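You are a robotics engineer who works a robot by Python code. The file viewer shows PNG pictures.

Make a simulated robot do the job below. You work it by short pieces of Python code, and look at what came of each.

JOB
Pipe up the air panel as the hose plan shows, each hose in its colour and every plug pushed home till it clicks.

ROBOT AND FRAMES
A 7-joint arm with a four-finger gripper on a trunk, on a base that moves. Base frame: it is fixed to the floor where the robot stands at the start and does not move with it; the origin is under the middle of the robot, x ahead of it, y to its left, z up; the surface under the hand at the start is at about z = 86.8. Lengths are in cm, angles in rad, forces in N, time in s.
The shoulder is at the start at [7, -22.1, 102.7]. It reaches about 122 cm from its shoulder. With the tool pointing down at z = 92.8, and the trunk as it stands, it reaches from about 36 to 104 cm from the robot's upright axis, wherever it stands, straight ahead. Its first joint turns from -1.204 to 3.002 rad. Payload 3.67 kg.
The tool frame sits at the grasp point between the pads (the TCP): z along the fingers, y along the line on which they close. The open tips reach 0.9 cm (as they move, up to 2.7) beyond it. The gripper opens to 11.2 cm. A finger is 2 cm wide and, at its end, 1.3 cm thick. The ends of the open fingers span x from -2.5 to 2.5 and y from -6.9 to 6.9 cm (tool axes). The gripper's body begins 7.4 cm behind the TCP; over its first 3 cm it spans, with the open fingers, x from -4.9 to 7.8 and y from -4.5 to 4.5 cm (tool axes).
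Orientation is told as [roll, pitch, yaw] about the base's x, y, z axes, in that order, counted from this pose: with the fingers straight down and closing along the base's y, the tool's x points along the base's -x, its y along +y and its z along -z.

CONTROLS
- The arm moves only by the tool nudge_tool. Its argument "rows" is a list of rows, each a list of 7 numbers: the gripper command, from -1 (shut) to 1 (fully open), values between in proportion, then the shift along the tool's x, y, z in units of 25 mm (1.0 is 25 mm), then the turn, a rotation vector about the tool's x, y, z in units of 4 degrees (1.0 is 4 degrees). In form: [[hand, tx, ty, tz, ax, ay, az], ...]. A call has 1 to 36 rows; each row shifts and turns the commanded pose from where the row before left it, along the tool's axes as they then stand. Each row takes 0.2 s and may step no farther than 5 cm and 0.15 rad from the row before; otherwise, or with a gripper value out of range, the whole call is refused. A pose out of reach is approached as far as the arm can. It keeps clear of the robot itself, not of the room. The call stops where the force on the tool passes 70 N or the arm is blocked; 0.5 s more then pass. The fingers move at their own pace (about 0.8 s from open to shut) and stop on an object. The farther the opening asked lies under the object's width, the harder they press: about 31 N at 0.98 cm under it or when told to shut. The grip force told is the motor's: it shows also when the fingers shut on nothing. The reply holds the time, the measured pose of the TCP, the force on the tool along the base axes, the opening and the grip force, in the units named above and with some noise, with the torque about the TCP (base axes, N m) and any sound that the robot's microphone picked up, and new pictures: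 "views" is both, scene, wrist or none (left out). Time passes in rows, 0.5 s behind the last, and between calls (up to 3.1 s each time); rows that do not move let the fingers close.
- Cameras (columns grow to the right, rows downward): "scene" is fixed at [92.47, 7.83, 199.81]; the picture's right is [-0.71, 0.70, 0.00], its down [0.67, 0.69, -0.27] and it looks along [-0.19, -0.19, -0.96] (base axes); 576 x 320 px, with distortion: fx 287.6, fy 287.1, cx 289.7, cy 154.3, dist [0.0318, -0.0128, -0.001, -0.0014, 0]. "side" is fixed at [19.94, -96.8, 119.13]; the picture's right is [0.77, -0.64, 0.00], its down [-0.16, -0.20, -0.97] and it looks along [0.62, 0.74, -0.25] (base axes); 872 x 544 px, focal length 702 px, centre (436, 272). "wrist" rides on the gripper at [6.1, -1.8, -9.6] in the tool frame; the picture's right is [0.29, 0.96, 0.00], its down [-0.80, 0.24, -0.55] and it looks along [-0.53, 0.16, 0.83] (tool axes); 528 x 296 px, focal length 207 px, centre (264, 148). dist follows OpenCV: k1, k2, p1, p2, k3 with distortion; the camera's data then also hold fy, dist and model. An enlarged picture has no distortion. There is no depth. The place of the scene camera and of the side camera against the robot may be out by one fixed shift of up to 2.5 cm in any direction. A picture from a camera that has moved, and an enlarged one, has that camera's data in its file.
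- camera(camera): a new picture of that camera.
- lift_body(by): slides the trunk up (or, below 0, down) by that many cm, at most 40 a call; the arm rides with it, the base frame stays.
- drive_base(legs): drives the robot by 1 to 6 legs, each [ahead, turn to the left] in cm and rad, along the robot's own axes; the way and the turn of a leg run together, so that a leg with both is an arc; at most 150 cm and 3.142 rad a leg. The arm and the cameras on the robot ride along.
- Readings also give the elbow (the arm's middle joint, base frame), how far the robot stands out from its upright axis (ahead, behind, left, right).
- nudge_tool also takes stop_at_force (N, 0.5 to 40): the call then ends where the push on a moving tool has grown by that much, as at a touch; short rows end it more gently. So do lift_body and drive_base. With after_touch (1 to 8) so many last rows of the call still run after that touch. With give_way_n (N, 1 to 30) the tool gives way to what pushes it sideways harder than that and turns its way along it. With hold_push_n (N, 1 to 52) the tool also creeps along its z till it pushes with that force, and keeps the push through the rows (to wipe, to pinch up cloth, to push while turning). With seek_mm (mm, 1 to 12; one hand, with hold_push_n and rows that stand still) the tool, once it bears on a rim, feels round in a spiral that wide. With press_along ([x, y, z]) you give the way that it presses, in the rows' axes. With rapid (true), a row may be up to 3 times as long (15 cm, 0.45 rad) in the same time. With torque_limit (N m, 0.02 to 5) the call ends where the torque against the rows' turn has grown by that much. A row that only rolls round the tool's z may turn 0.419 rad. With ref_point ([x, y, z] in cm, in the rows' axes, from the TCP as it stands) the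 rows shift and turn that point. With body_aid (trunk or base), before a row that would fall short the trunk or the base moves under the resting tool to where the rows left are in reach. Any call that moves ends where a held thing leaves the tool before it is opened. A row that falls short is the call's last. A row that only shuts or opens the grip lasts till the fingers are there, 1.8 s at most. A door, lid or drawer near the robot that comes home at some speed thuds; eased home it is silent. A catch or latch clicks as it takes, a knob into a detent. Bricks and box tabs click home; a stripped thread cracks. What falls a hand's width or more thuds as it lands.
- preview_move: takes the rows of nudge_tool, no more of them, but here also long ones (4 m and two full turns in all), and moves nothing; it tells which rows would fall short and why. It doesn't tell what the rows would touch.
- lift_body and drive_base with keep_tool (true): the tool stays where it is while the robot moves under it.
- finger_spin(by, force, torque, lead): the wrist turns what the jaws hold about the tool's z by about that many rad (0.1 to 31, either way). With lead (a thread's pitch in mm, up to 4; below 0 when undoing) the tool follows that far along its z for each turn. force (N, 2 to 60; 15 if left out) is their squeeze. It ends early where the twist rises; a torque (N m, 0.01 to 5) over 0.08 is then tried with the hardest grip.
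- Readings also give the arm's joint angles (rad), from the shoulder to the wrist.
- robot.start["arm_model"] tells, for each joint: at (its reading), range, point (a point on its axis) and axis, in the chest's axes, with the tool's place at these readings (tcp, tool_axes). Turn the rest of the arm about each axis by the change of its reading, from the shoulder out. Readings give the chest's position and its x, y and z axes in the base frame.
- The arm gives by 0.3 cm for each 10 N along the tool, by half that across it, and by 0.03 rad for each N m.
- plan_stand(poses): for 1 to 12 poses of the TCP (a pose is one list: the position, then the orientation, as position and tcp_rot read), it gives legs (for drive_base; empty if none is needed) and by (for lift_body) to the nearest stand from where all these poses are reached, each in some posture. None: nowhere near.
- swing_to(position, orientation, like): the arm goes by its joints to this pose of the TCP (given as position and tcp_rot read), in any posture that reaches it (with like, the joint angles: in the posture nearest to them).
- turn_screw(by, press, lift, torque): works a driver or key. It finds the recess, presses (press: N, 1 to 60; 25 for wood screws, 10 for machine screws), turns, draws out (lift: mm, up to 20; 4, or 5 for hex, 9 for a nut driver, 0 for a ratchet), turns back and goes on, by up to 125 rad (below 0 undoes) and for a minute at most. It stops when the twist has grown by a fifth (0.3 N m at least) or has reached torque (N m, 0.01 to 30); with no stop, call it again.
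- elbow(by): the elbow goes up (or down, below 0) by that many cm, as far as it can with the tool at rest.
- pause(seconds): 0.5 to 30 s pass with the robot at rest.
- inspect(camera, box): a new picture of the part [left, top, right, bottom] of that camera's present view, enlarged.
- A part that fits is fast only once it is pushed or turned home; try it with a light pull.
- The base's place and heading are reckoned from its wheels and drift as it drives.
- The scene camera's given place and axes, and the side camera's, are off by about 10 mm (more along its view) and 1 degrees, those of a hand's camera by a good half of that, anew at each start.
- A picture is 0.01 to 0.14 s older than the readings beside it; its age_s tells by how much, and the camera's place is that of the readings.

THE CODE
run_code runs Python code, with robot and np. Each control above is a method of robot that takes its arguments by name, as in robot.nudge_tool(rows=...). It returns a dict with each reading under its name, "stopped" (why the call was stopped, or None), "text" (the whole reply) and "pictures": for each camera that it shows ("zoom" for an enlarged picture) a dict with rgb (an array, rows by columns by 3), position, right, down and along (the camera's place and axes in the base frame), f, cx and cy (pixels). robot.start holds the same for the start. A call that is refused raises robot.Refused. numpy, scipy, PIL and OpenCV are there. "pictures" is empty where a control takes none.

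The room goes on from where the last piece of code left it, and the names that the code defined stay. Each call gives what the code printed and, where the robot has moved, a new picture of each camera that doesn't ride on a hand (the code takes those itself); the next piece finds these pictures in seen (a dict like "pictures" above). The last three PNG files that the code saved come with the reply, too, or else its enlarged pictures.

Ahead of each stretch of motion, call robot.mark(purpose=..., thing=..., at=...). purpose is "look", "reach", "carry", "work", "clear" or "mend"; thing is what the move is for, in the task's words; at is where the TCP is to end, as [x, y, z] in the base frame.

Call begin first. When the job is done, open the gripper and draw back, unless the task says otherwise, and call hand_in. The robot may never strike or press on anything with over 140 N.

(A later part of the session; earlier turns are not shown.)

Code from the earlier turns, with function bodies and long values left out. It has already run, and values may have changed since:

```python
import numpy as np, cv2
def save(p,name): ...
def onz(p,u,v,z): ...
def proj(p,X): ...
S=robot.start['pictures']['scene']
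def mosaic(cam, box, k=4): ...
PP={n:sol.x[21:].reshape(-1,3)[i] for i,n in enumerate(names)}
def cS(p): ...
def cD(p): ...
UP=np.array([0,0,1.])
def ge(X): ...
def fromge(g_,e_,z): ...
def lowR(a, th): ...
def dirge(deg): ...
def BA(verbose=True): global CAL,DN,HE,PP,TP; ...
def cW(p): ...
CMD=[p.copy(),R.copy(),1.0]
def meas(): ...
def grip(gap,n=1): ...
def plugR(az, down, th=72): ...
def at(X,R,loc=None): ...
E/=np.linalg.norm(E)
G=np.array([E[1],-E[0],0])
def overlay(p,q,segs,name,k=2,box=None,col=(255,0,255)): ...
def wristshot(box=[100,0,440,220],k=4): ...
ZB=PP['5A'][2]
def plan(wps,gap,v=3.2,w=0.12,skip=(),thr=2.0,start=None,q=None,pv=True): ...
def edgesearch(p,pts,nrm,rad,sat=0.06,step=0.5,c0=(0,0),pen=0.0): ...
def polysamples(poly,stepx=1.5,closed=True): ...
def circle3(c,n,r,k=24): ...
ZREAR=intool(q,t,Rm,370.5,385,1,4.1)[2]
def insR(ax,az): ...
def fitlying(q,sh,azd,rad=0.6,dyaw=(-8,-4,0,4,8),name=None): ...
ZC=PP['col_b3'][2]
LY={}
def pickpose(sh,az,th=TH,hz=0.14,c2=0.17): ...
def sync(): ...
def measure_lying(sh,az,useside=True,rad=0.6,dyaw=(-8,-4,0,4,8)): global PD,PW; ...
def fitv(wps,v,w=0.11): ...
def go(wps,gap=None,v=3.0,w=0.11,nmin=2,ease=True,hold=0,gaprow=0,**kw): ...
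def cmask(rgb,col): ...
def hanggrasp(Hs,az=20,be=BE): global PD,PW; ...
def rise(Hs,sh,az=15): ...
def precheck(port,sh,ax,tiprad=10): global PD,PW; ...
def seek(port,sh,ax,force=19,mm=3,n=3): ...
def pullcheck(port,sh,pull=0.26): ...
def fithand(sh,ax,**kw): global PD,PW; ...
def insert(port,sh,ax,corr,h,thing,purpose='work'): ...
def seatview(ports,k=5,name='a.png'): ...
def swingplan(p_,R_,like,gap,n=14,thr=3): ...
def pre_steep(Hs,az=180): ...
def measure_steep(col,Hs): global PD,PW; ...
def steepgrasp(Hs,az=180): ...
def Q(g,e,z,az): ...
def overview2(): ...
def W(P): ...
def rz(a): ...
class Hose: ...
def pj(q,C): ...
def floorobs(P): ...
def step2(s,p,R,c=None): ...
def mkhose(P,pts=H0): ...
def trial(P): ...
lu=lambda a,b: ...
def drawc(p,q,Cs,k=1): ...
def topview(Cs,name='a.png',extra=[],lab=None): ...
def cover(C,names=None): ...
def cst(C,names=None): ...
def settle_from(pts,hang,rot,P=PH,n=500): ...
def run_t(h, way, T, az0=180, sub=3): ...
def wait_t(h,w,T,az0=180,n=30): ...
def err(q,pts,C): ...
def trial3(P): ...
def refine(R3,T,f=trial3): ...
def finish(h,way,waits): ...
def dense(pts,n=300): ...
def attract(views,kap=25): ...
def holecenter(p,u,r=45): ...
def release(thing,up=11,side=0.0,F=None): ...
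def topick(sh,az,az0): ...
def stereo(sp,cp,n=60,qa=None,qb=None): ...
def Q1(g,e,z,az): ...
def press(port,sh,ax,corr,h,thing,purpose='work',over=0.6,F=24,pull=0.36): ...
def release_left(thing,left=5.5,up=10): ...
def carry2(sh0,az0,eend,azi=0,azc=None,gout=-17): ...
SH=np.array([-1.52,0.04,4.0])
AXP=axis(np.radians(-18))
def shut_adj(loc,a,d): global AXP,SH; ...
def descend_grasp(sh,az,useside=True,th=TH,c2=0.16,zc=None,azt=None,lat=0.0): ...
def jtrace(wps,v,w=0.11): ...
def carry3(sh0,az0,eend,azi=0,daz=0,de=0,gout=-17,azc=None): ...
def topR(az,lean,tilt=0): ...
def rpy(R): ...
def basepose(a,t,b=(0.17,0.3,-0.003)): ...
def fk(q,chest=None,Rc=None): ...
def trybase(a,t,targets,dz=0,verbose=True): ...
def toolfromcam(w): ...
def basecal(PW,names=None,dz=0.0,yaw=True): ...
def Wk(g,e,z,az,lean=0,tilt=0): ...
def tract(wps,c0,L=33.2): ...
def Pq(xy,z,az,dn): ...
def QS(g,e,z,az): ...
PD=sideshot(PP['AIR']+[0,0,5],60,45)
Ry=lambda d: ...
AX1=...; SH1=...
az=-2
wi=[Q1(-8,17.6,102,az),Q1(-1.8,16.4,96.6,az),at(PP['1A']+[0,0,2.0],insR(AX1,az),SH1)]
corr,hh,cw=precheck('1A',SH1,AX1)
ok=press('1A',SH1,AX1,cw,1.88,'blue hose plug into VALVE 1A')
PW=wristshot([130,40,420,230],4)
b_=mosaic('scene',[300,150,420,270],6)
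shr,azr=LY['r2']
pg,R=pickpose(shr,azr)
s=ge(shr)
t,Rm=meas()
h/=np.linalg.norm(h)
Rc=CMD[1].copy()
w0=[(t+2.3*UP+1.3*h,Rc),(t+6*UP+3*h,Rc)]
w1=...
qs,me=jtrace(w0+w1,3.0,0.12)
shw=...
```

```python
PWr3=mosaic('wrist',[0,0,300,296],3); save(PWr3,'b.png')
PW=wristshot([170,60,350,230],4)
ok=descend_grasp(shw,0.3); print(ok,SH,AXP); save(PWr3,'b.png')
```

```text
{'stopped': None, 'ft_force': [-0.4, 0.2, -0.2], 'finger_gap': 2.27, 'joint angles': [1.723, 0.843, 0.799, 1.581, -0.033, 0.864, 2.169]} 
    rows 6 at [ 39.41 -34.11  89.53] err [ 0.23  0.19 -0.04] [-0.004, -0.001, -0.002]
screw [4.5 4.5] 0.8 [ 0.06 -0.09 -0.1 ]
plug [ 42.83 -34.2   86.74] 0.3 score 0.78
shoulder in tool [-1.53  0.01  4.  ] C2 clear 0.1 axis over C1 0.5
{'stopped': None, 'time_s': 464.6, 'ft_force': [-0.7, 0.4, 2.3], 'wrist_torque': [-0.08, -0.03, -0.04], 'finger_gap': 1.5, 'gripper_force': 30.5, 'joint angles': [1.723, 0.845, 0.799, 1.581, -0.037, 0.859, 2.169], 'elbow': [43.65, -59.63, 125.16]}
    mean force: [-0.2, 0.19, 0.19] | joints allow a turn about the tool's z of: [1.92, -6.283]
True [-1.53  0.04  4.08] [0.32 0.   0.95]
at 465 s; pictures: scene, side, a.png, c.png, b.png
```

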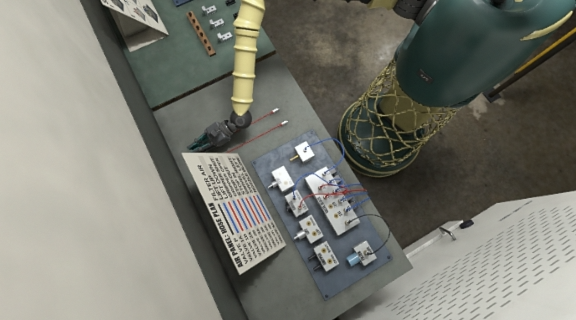

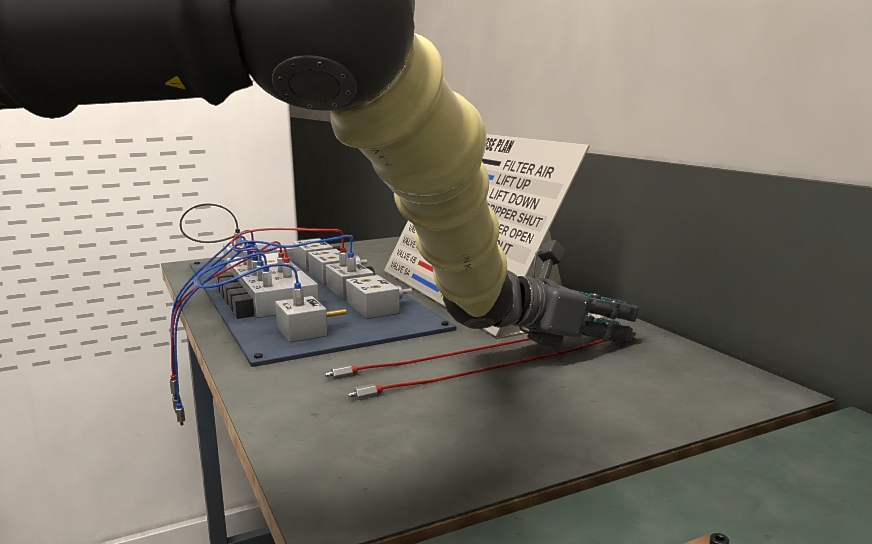

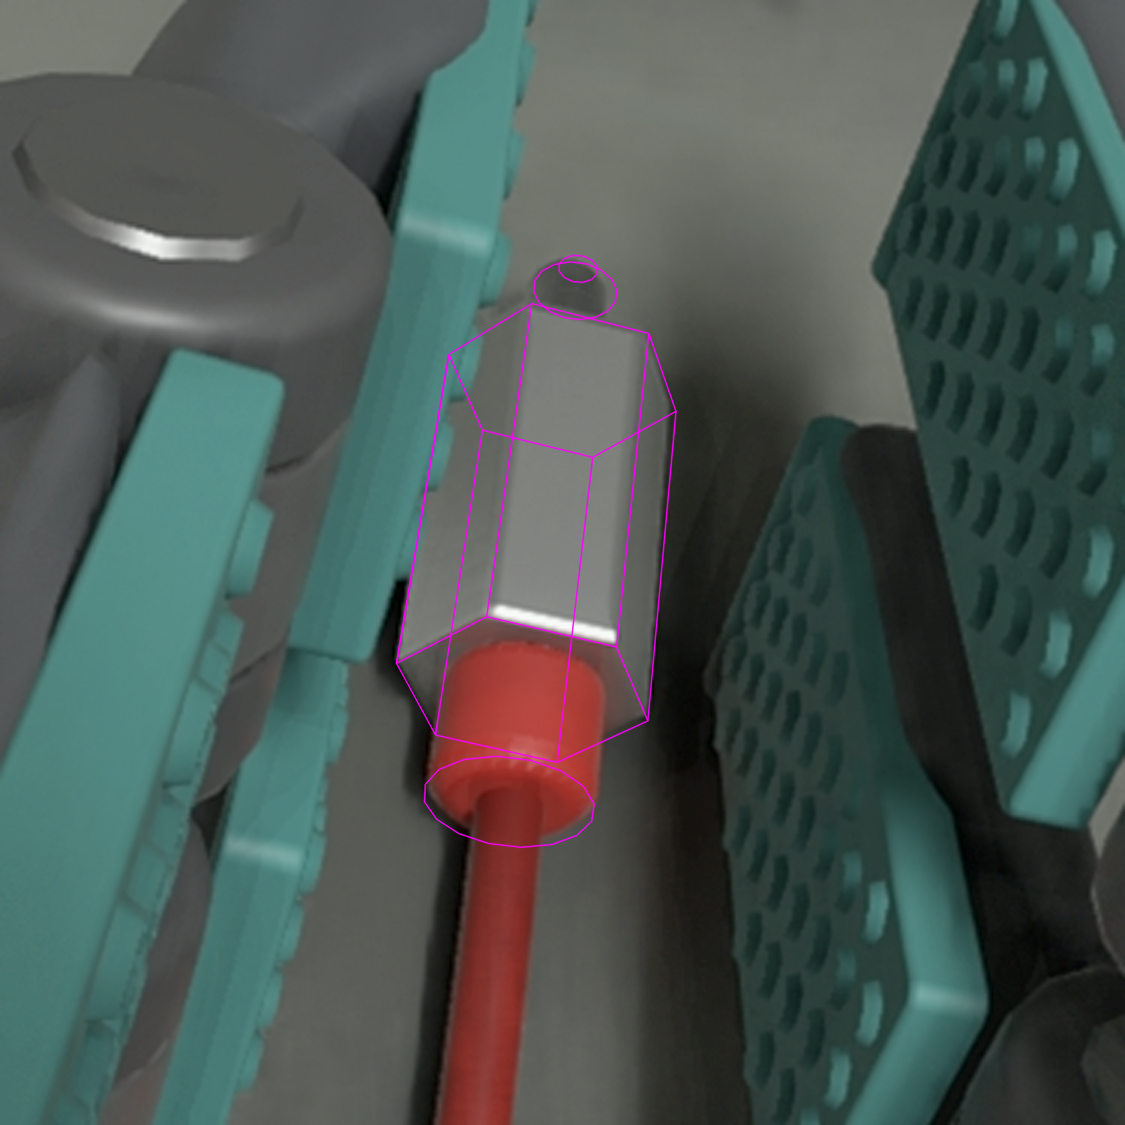

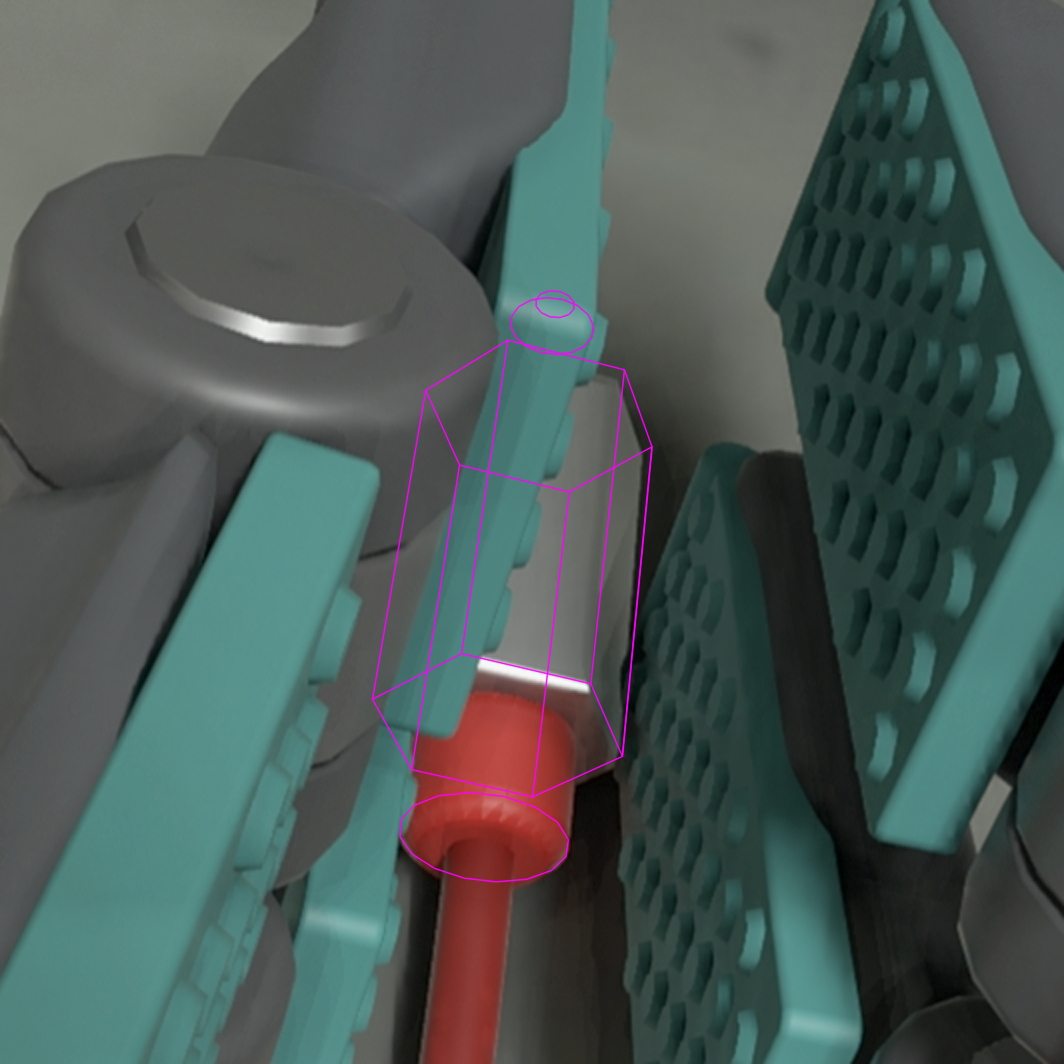

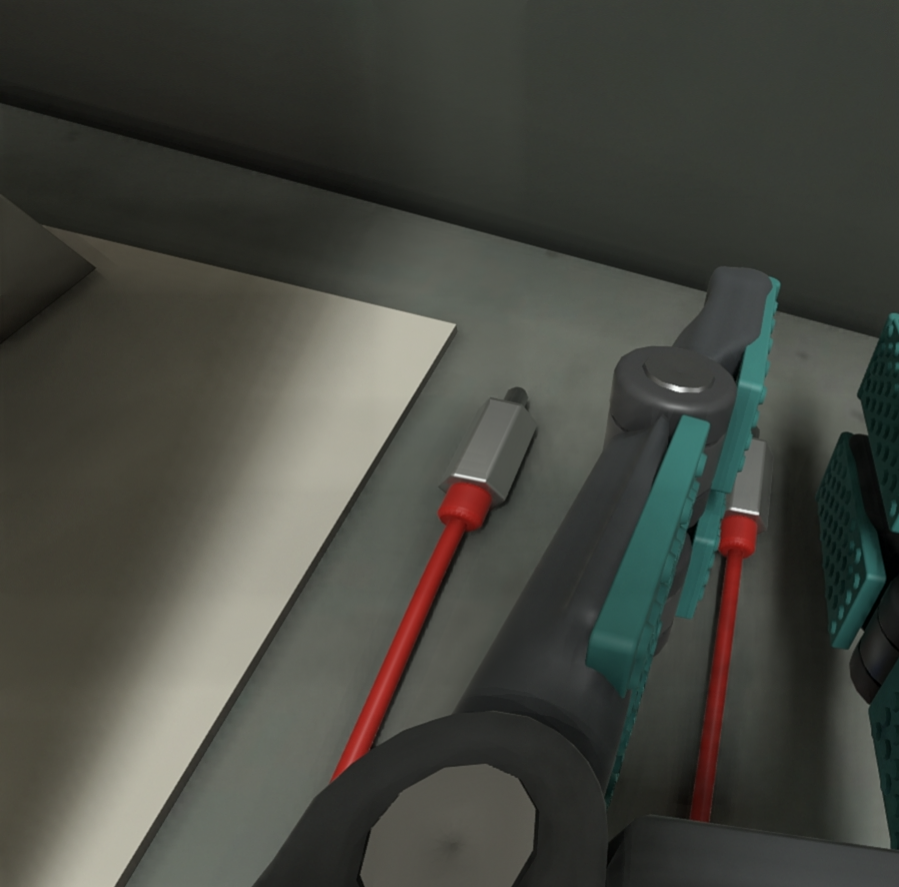

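```python
wc=carry3(shw,0.3,14.6,-8,0,0)
pe,q1=plan(wc,1.5,v=3.3,thr=3); qs,me=jtrace(wc,3.3); print(qs[::4])
if me<0.2 and np.abs(np.diff(qs,axis=0)).max()<0.3:
    robot.mark(purpose='carry',thing='red hose to VALVE 2B',at=wc[-1][0].tolist())
    r=go(wc,v=fitv(wc,3.1))
    SH1,AX1=fithand(SH,AXP)
    b_=mosaic('scene',[300,140,420,260],6); save(b_,'a.png')
```

```text
37 rows; end q [2.25 0.12 0.92 1.78 2.61 1.02 1.42] margin 0.21 j 1 err 0.0 step 0.2 min|q6| 0.74 elb [ 49. -25. 153.]
   near: {('finger', 'table'): (1.43, 0), ('knuckle', 'table'): (2.62, 0), ('box', 'table'): (2.69, 0)}
    every row is in reach
[[ 1.74  0.85  0.8   1.6  -0.02  0.86  2.15]
 [ 2.08  0.88  0.67  1.74  0.53  0.76  1.78]
 [ 2.41  0.84  0.55  1.79  1.3   0.79  1.25]
 [ 2.58  0.86  0.6   1.8   1.82  1.12  0.92]
 [ 2.69  0.9   0.62  1.89  2.08  1.38  0.9 ]
 [ 2.75  0.87  0.67  2.11  2.24  1.41  1.07]
 [ 2.66  0.71  0.78  2.15  2.42  1.32  1.17]
 [ 2.49  0.49  0.87  2.11  2.52  1.17  1.26]
 [ 2.36  0.27  0.91  1.98  2.58  1.04  1.38]
 [ 2.25  0.12  0.92  1.78  2.61  1.02  1.42]]
{'stopped': None, 'ft_force': [0.8, 0.9, -0.8], 'finger_gap': 1.5, 'joint angles': [2.21, 0.136, 0.96, 1.784, 2.539, 1.042, 1.478]} 
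    rows 36 at [-11.85  14.35 107.9 ] err [-0.02  0.1  -0.51] [-0.007, -0.002, 0.004]
in hand [-1.67  0.02  4.16] angle -18.8 screw [10.5  0. ] [0.86 1.   0.75] cost 0.52
at 479 s; pictures: scene, side, c.png, a.png
```

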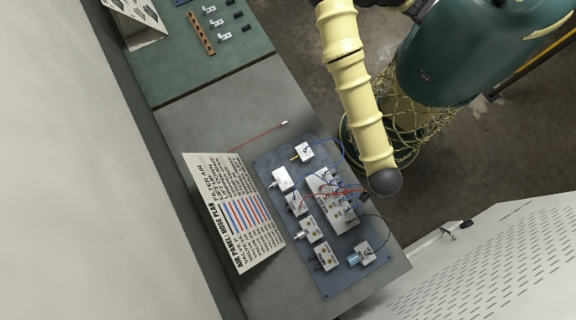

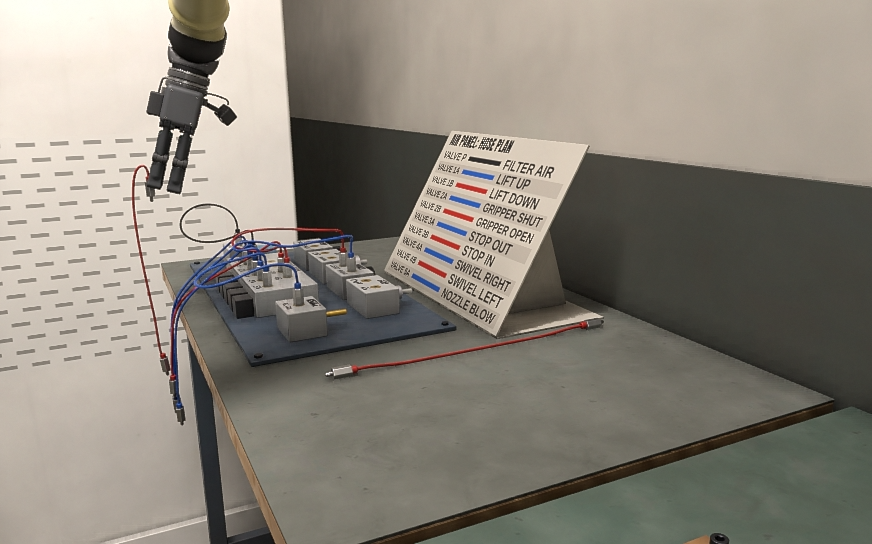

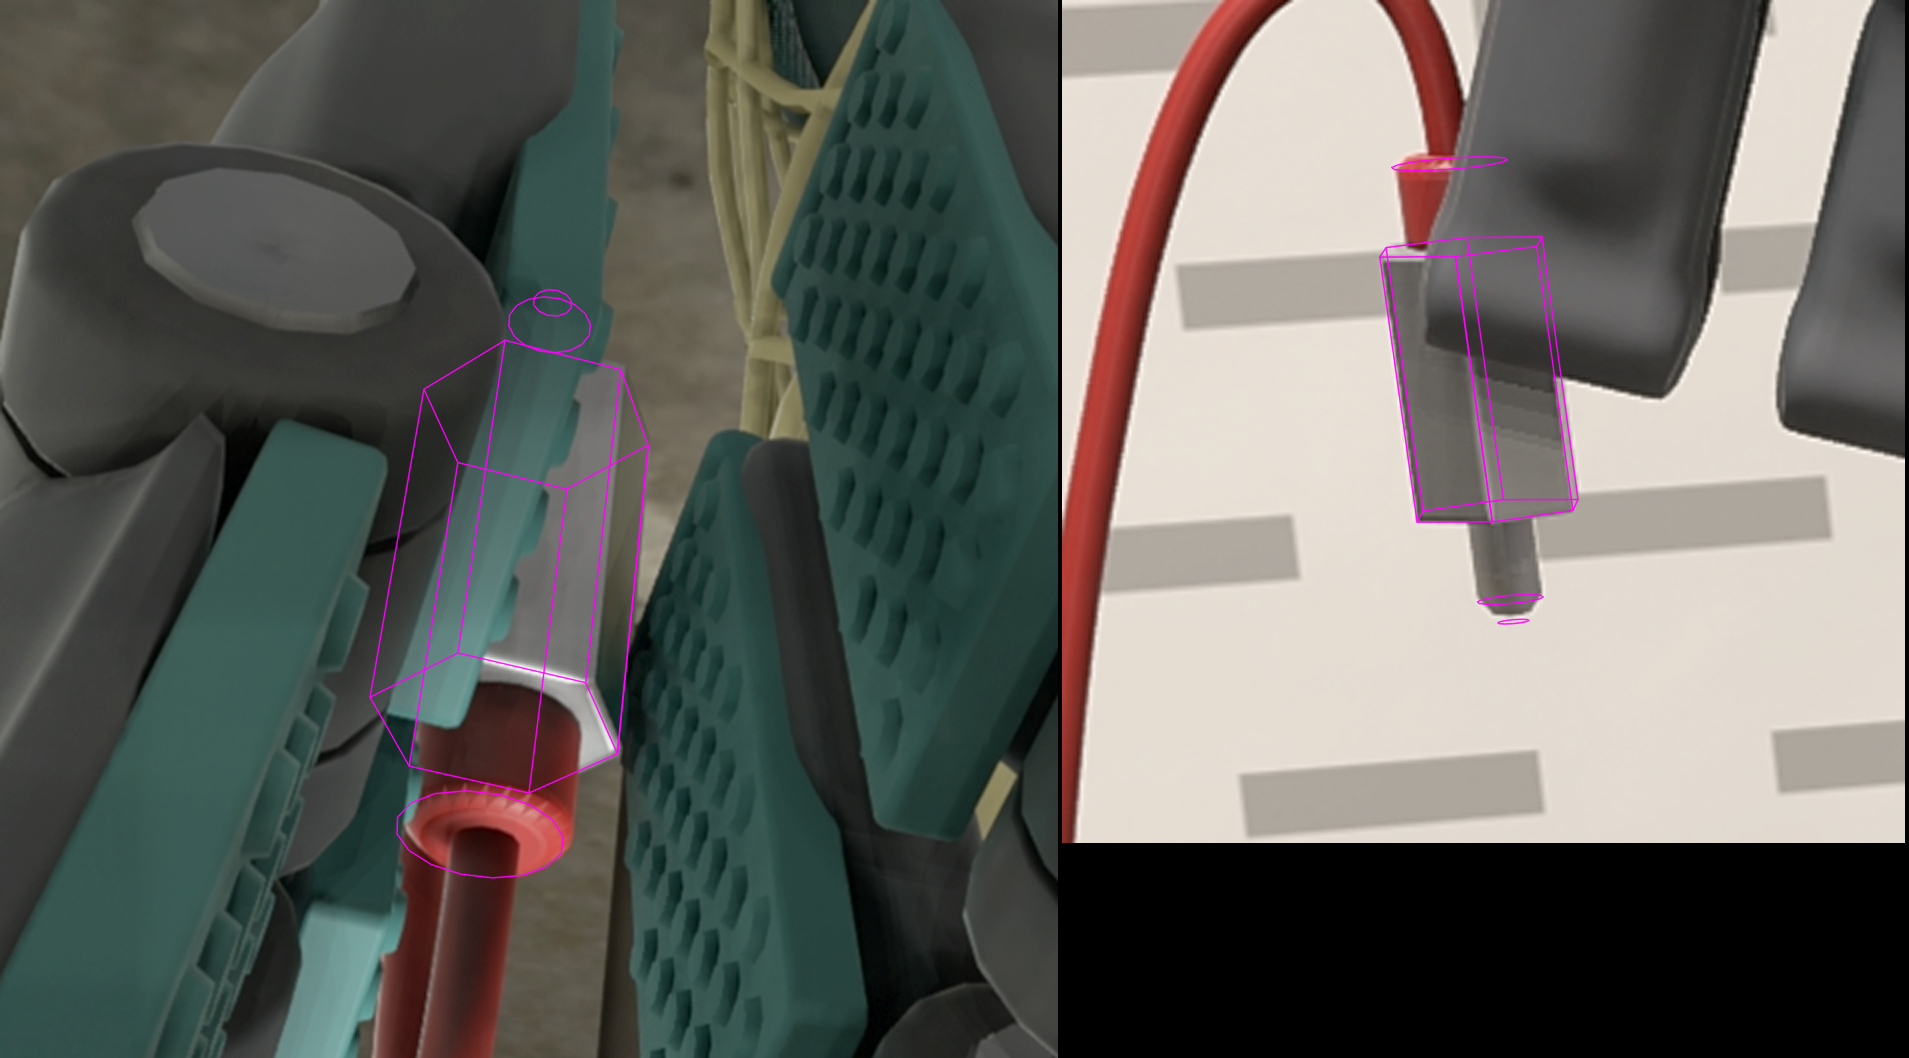

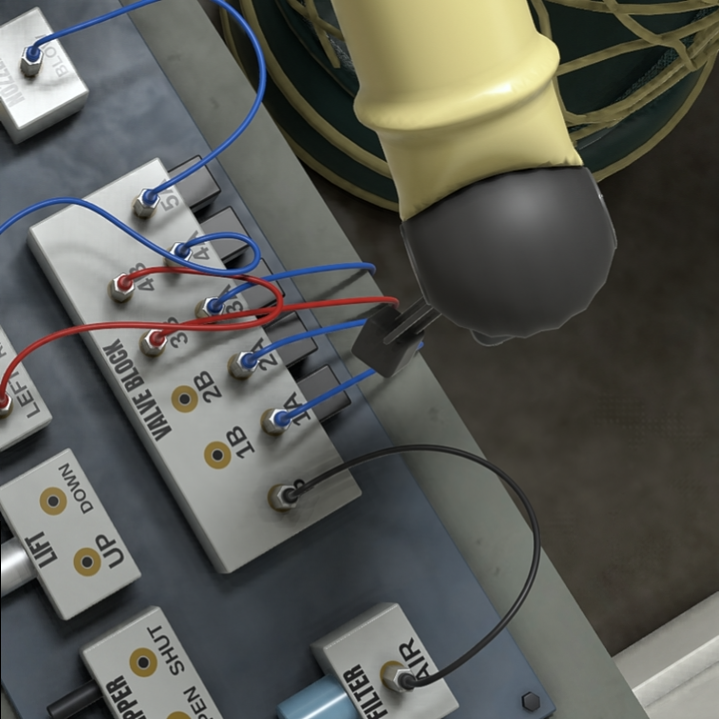

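```python
sync(); az=-14; OFF=np.array([-0.12,0.26,0])
wi=[Q1(-7,14.6,102.5,-10),Q1(0.5,13.6,99.4,az),Q1(3.7,12.5,96,az),at(PP['2B']+OFF+[0,0,2.0],insR(AX1,az),SH1)]
plan(wi,1.5,v=2.0,thr=2.0)
robot.mark(purpose='carry',thing='red hose to VALVE 2B',at=wi[-1][0].tolist())
r=go(wi,v=2.0)
corr,hh,cw=precheck('2B',SH1,AX1)
b_=mosaic('scene',[300,140,420,260],6); save(b_,'c.png')
```

```text
14 rows; end q [1.96 0.17 0.85 1.43 2.49 1.11 1.28] margin 0.32 j 5 err 0.0 step 0.04 min|q6| 1.05 elb [ 56. -28. 140.]
   near: {('finger', 'plug3B'): (1.26, 13)}
    every row is in reach
{'stopped': None, 'ft_force': [-0.2, -1.0, -0.8], 'finger_gap': 1.5, 'joint angles': [1.955, 0.171, 0.862, 1.419, 2.477, 1.121, 1.285]} 
    rows 14 at [ 6.92 11.5  96.65] err [ 0.06 -0.04  0.2 ] [0.002, 0.002, 0.002]
ports seen {}
wrist: tip-port [-0.07  0.23] tilt [-0.1   0.13] screw [11.5  4. ] 0.84
side: lateral 0.12 (wrist says -0.16 ) n [ 0.89 -0.45] shoulder height 2.08 (arm says 2.09 ) score 0.87
correction [-0.08 -0.15]
at 483 s; pictures: scene, side, b.png, a.png, c.png
```

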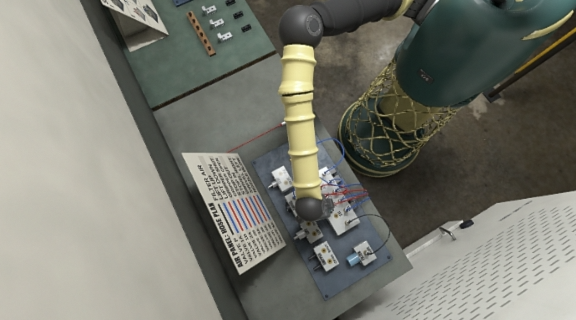

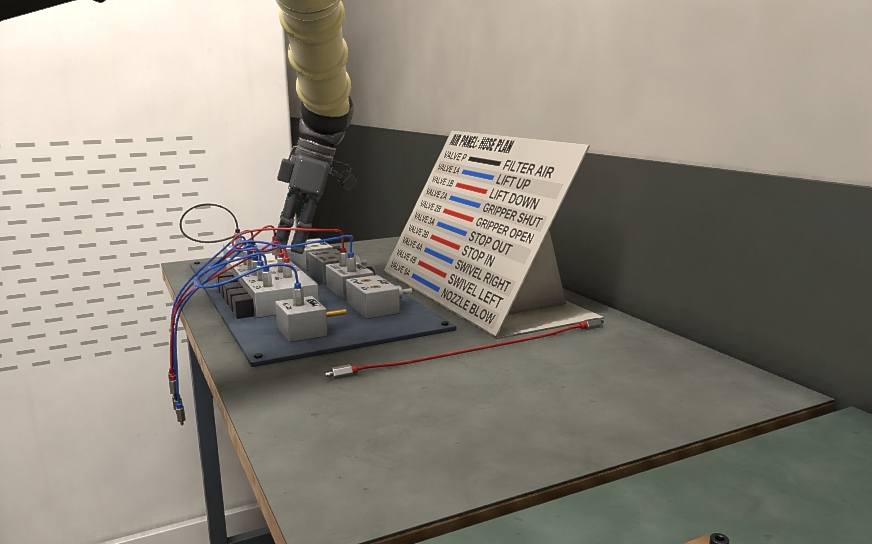

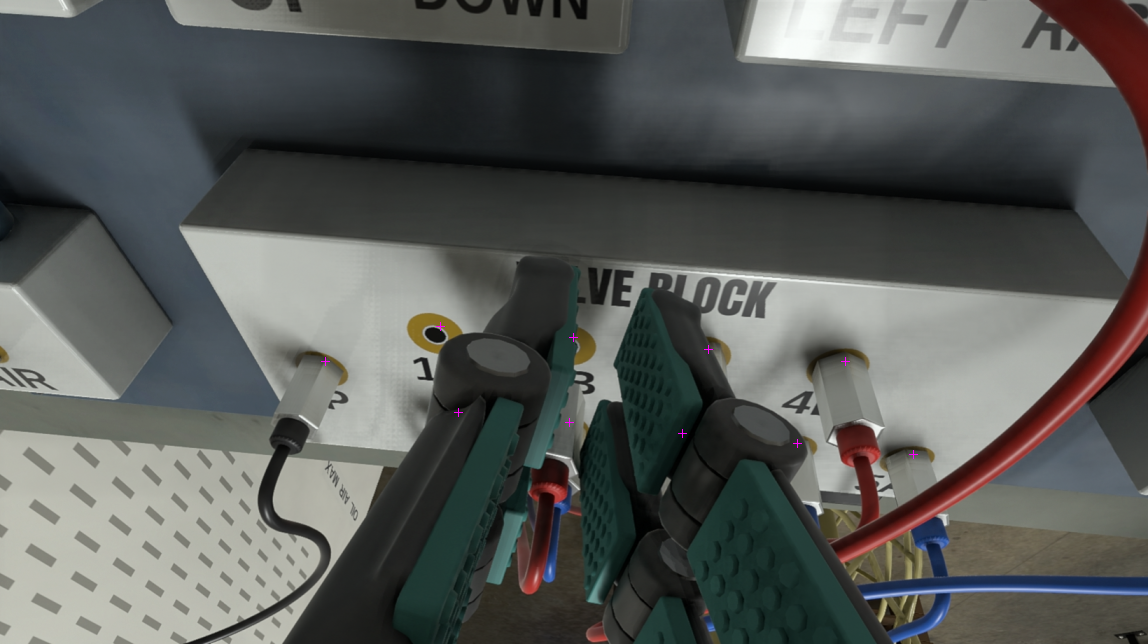

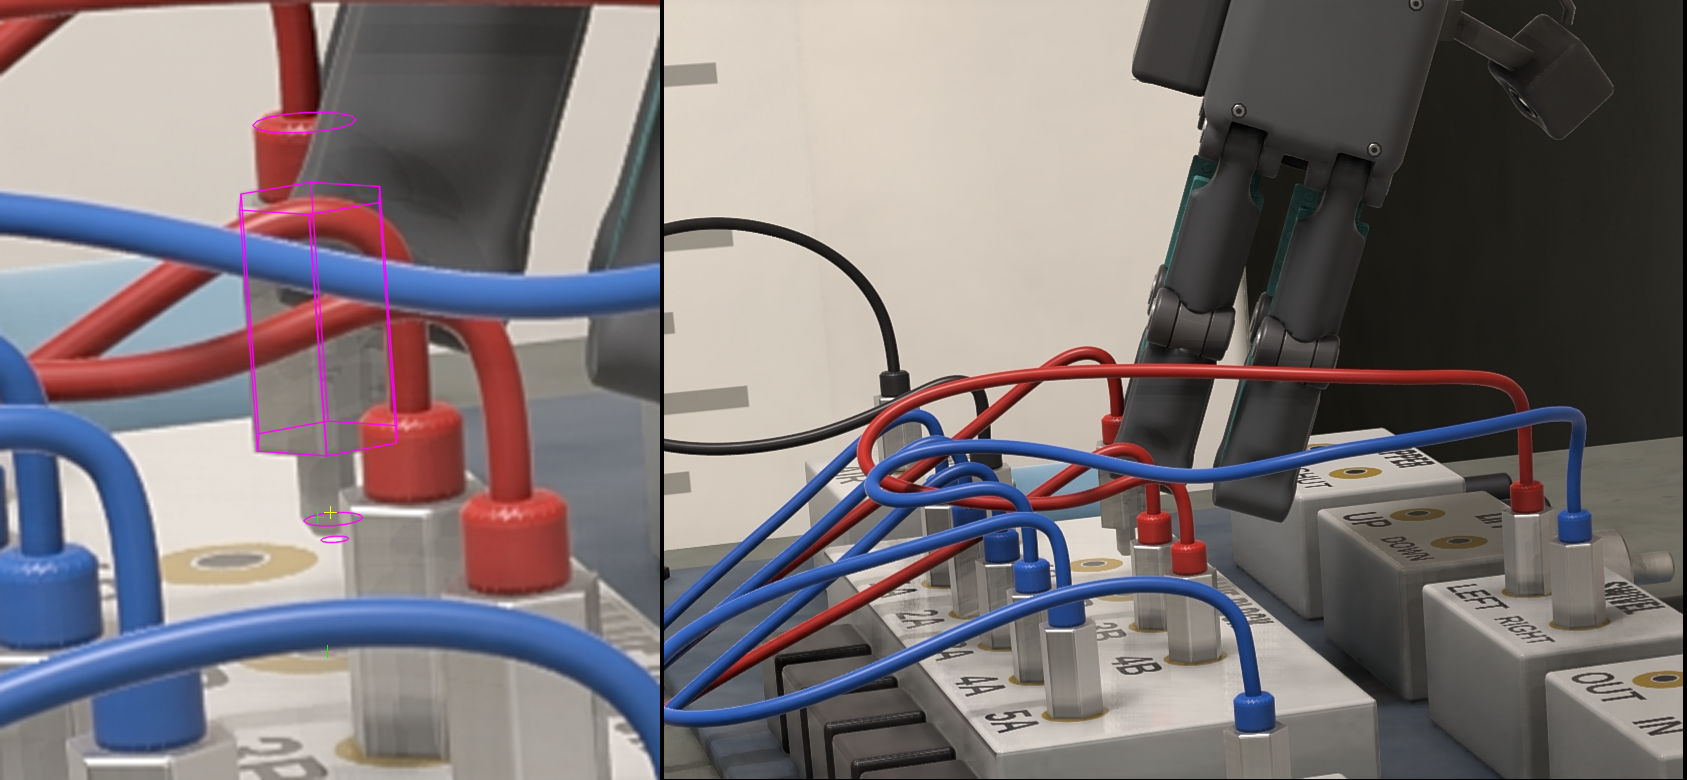

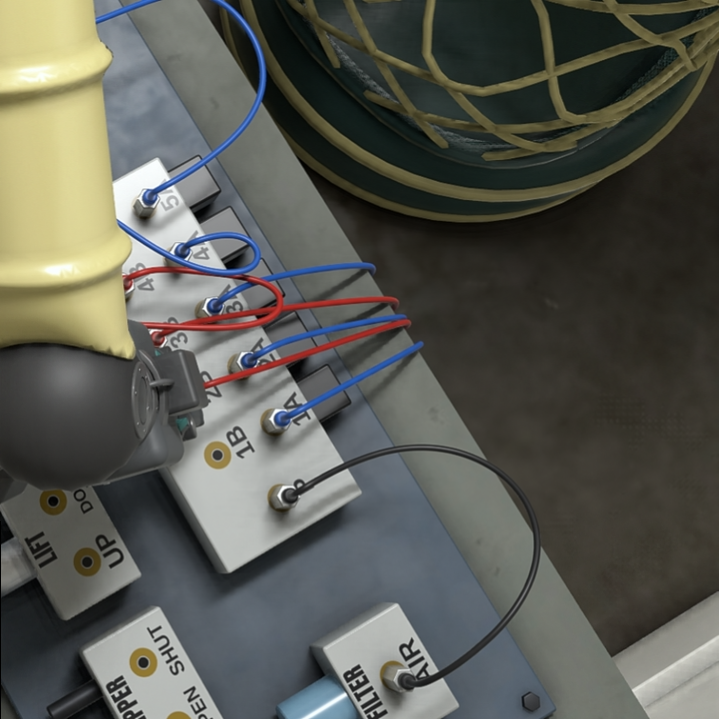

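```python
def ringfit(p,q,X,rad=18):
    # yellow ring's outer edge and the hole's edge
    P=[];N=[]
    for r_ in(0.74,0.27):
        a,b=polysamples(np.array([proj(q,Y) for Y in circle3(X,UP,r_,32)]),2.0); P.append(a);N.append(b)
    o,sc=edgesearch(p,np.vstack(P),np.vstack(N),rad,step=1,pen=0.02); return proj(q,X)+o,sc
q=cW(PW); t,Rm=toolfromcam(PW); u,sc=ringfit(PW,q,PP['1B']); print(u*0.7,sc)
for dz in(0,-0.12): print(dz,(onz(q,*u,ZB-dz)-PP['1B'])[:2].round(2))
qd=cD(PD); ud,sc=ringfit(PD,qd,PP['1B'],10); print(ud-proj(qd,PP['1B']),sc)
print('tip',(t+Rm@(SH1+.75*AX1)-PP['2B']).round(2))
im=overlay(PW,q,[circle3(onz(q,*u,ZB),UP,.74,32),circle3(PP['2B']+onz(q,*u,ZB)-PP['1B'],UP,.74,32)],'a.png',3,box=[540,400,900,560])
```

```text
[431.37 332.65] 0.6316293360536106
0 [-0.21  0.39]
-0.12 [-0.11  0.31]
[ 1. -1.] 0.7891336496205188
tip [-0.07  0.23  1.45]
at 483 s; pictures: a.png
```

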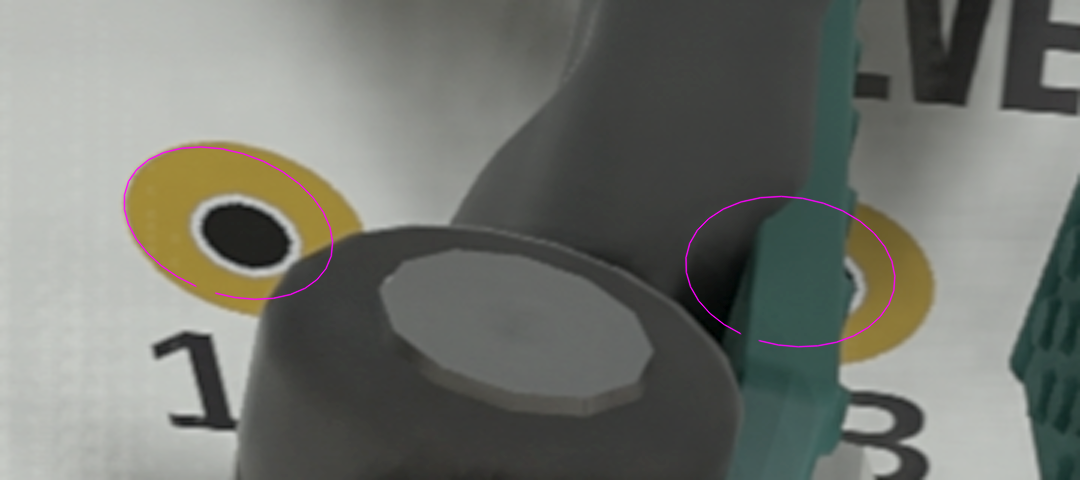

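```python
def ringfit(p,q,X,rad=18):
    P=[];N=[]
    for r_ in(0.87,0.38,0.31):
        a,b=polysamples(np.array([proj(q,Y) for Y in circle3(X,UP,r_,32)]),2.0); P.append(a);N.append(b)
    o,sc=edgesearch(p,np.vstack(P),np.vstack(N),rad,step=1,pen=0.02); return proj(q,X)+o,sc
u,sc=ringfit(PW,q,PP['1B']); print(u,sc)
po=(onz(q,622,478.3,ZB+0.12)-PP['1B'])[:2]; print(po)
cw=-((t+Rm@(SH1+.75*AX1)-PP['2B'])[:2]-po); print('corr',cw)
n=np.array([.89,-.45]); comb=cw+n*(-0.09-cw@n)*0.5; print(comb)
if np.linalg.norm(u-[622,478.3])<3:
    ok=press('2B',SH1,AX1,comb,2.08,'red hose plug into VALVE 2B'); print(ok)
    PW=wristshot([130,40,420,230],4); save(PW,'b.png'); b_=mosaic('scene',[300,150,420,270],6); save(b_,'a.png')
```

```text
[623.24 478.22] 0.8417999260594836
[-0.21  0.22]
corr [-0.14 -0.  ]
[-0.12 -0.01]
{'stopped': None, 'ft_force': [0.5, -2.2, 14.0], 'finger_gap': 1.5} heard: snap shoulder [-0.07  0.36  0.04] tilt [-0.6  0.4]
{'stopped': None, 'ft_force': [-1.1, 0.5, -6.8], 'finger_gap': 1.5, 'joint angles': [1.937, 0.161, 0.843, 1.421, 2.475, 1.091, 1.279]} 
    rows 4 at [ 6.83 11.43 94.55] err [ 0.08 -0.07 -0.05] [0.001, -0.001, -0.0]
pull [-1.12, 0.71, -5.81] rose by 0.1 
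True
at 486 s; pictures: scene, side, b.png, a.png
```

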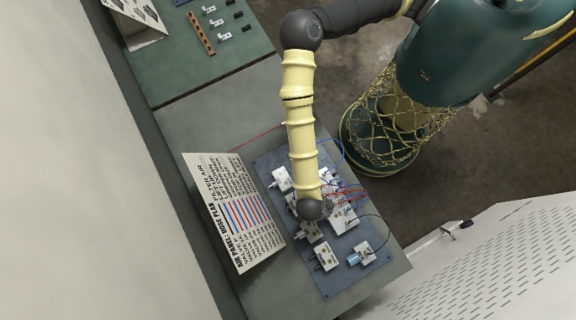

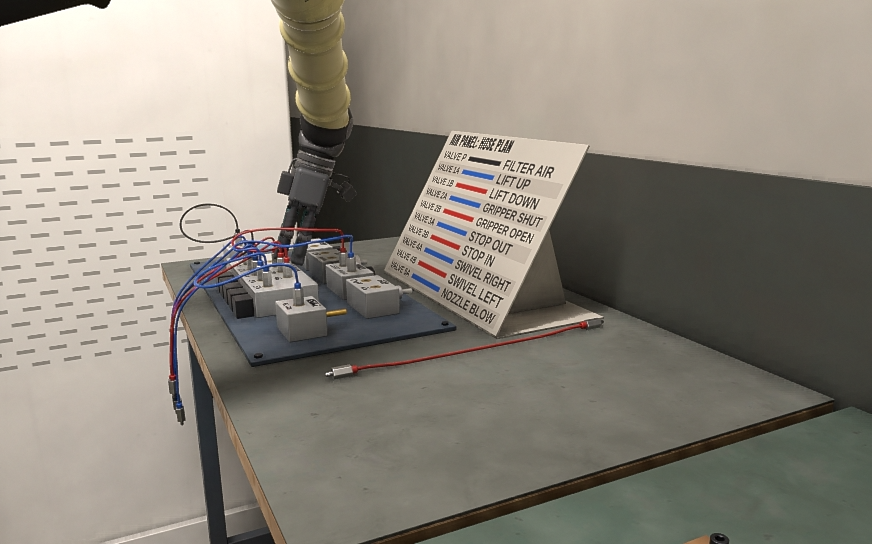

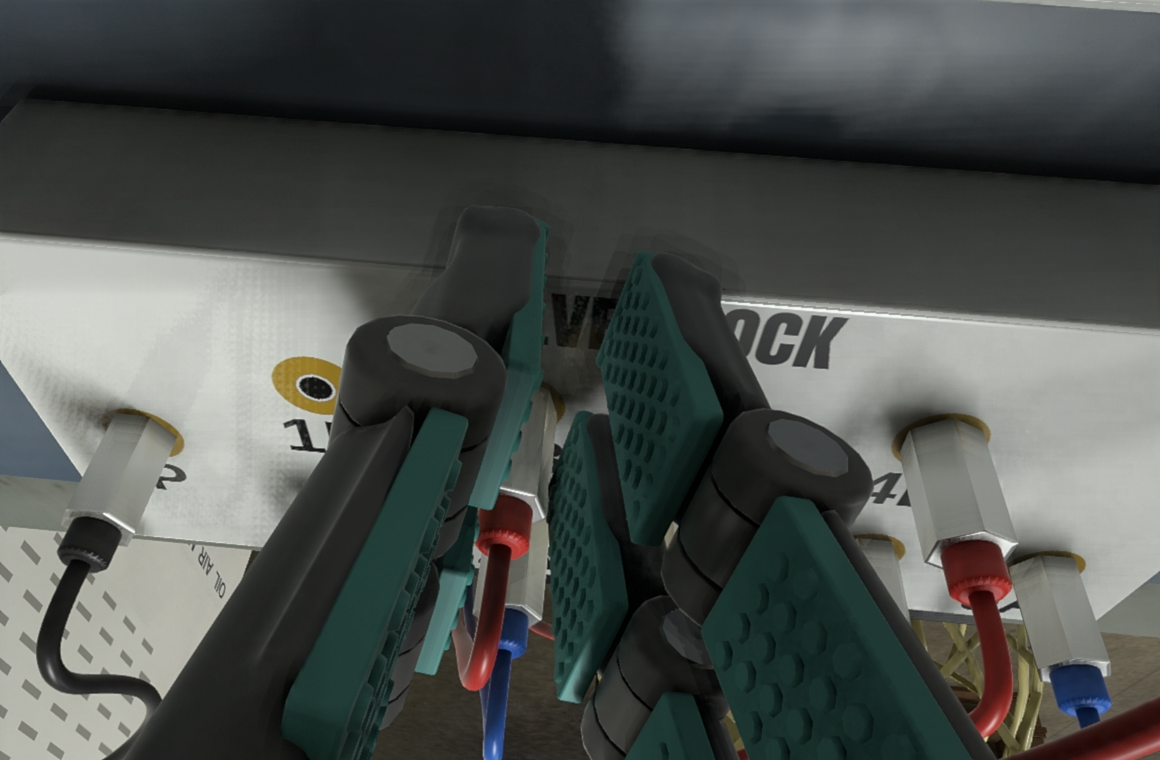

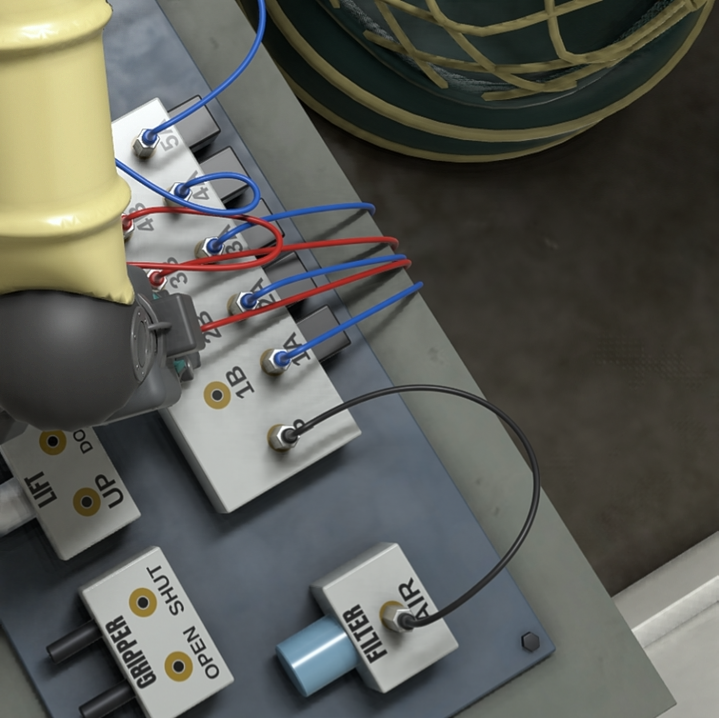

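```python
q=cW(PWr3); dl=np.array([0.06,-0.1,-0.13]); q['position']=q['position']+dl
s3_,az3,sc=fitlying(q,LY['r3'][0],0.3,name='a.png'); print(ge(s3_),az3,sc)
for uv in[(456,324),(300,583),(120,884),(48,227),(95,268)]: print(uv,ge(onz(q,*uv,86.4)))
for uv in[(455,535),(400,650),(343,775)]: print('hose',ge(onz(q,*uv,86.35)))
print(TP,ZREAR)
```

```text
[ 42.08 -28.19  86.73] -0.46784549125988 0.7509684373584478
(456, 324) [ 45.11 -25.67  86.4 ]
(300, 583) [ 37.15 -25.74  86.4 ]
(120, 884) [ 32.12 -25.8   86.4 ]
(48, 227) [ 45.04 -15.76  86.4 ]
(95, 268) [ 44.07 -17.46  86.4 ]
hose [ 38.83 -28.08  86.35]
hose [ 36.18 -28.07  86.35]
hose [ 33.92 -28.09  86.35]
[ 1.9   4.1  -8.76  0.99  0.88] -12.985694102068116
at 486 s; pictures: a.png
```

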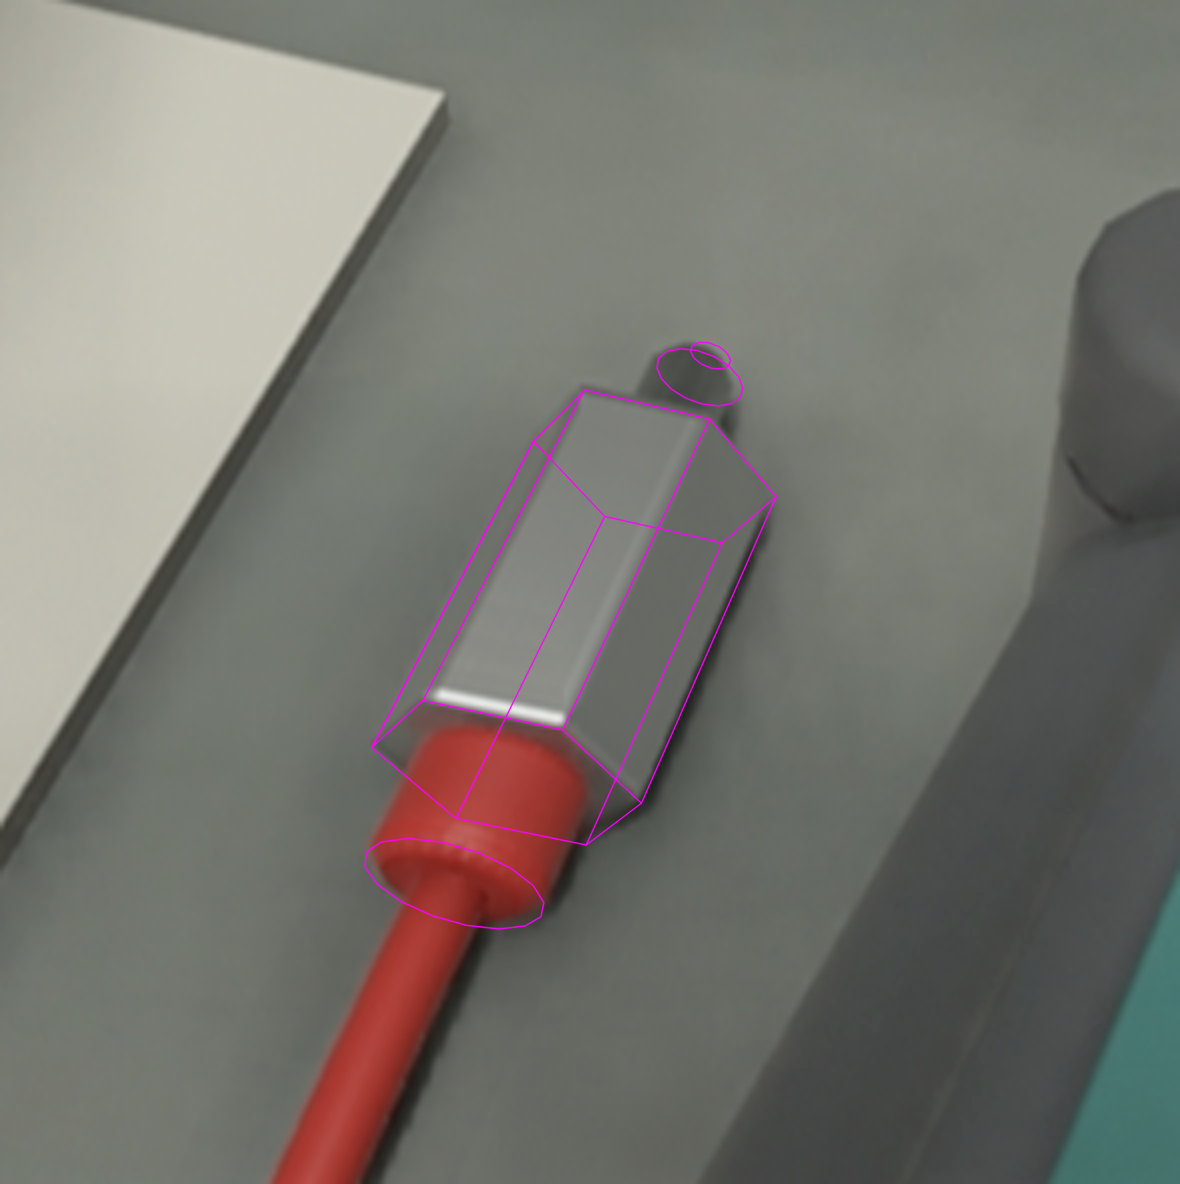

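```python
c=proj(cS(S),fromge(3,-28,ZC)); ps=mosaic('scene',[c[0]-22,c[1]-20,c[0]+22,c[1]+20],6); q=cS(ps)
shn,azn,sc=fitlying(q,fromge(2.2,-27.9,ZC),180,name='a.png'); print(ge(shn),azn,sc); shn=shn+OFF
C1L=np.array([-2.5,0,2.6])
def nearpose(shn,az,up=0,th=40): 
    R=lowR(dirge(az),th); X=shn+1.1*dirge(az); X=np.r_[X[:2],ZC-0.68+0.22+up]; return (X-R@C1L,R)
t,Rm=meas(); h=Rm[:,0].copy(); h[2]=0; h/=np.linalg.norm(h); Rc=CMD[1].copy()
w0=[(t+2.3*UP+1.3*h+0.3*E,Rc),(t+6*UP+2.6*h+0.8*E,Rc)]
w1=[at(fromge(8,9,104.5),plugR(-10,84)),at(fromge(7,-12,105),plugR(-4,58)),nearpose(shn+1*E,0,9),nearpose(shn,0,1.8)]
pe,q1=plan(w0+w1,2.4,v=3.0,thr=3); qs,me=jtrace(w0+w1,3.0,0.12); print(qs[::4])
far=fromge(42.1,-28.2,ZC)
def arc(az,L,up): return nearpose(far-L*dirge(az),az,up)
wd=[nearpose(shn,0,0),arc(3,40,0.7),arc(10,41,0.8),arc(17,43.2,0.6),arc(18,43.6,0.1)]
pe2,q2=plan(wd,1.5,v=2.0,start=list(pe)+[0],q=q1)
sf=far-3.7*dirge(16); pg,R=pickpose(sf,17)
wf=[arc(18,43.3,3.5),at(sf-17*dirge(17)+7*UP,plugR(17,14)),(pg+[0,0,3.5]-2.5*dirge(17),R),(pg+[0,0,1.6],R),(pg,R)]
pe3,q3=plan(wf,2.3,v=3.0,start=list(pe2)+[0],q=q2,thr=3)
```

```text
[  2.23 -28.21  86.74] 183.79331029933329 0.8504204385187301
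23 rows; end q [2.29 0.65 0.28 2.37 0.54 0.95 2.32] margin 0.11 j 4 err 0.0 step 0.26 min|q6| 0.65 elb [ 42. -53. 147.]
   near: {('finger', 'vb'): (1.27, 0), ('finger', 'act'): (2.99, 0), ('finger', 'plug3B'): (0.8, 0), ('finger', 'plug2B'): (0.23, 0), ('finger', 'table'): (1.99, 22)}
    every row is in reach
[[1.95 0.17 0.85 1.42 2.48 1.11 1.28]
 [2.07 0.19 0.87 1.4  2.48 1.22 1.24]
 [2.25 0.3  0.77 1.65 2.29 1.07 1.27]
 [2.47 0.43 0.58 1.99 1.97 0.86 1.41]
 [2.59 0.46 0.3  2.29 1.25 0.65 1.93]
 [2.37 0.64 0.27 2.39 0.61 0.92 2.29]]
10 rows; end q [ 2.57  0.94 -0.16  2.36  0.12  0.58  2.05] margin 0.14 j 4 err 0.0 step 0.07 min|q6| 0.58 elb [ 27. -64. 146.]
   near: {('finger', 'table'): (0.2, 1)}
16 rows; end q [ 1.83  0.84  0.61  1.67 -0.35  0.7   2.41] margin 0.14 j 4 err 0.0 step 0.09 min|q6| 0.54 elb [ 44. -59. 129.]
   near: {('finger', 'table'): (0.14, 15), ('finger', 'sign'): (1.31, 15), ('knuckle', 'sign'): (2.29, 13), ('knuckle', 'table'): (1.32, 15), ('box', 'table'): (1.39, 15), ('body', 'table'): (2.88, 15), ('body', 'sign'): (2.84, 15)}
at 486 s; pictures: scene, side, a.png
```

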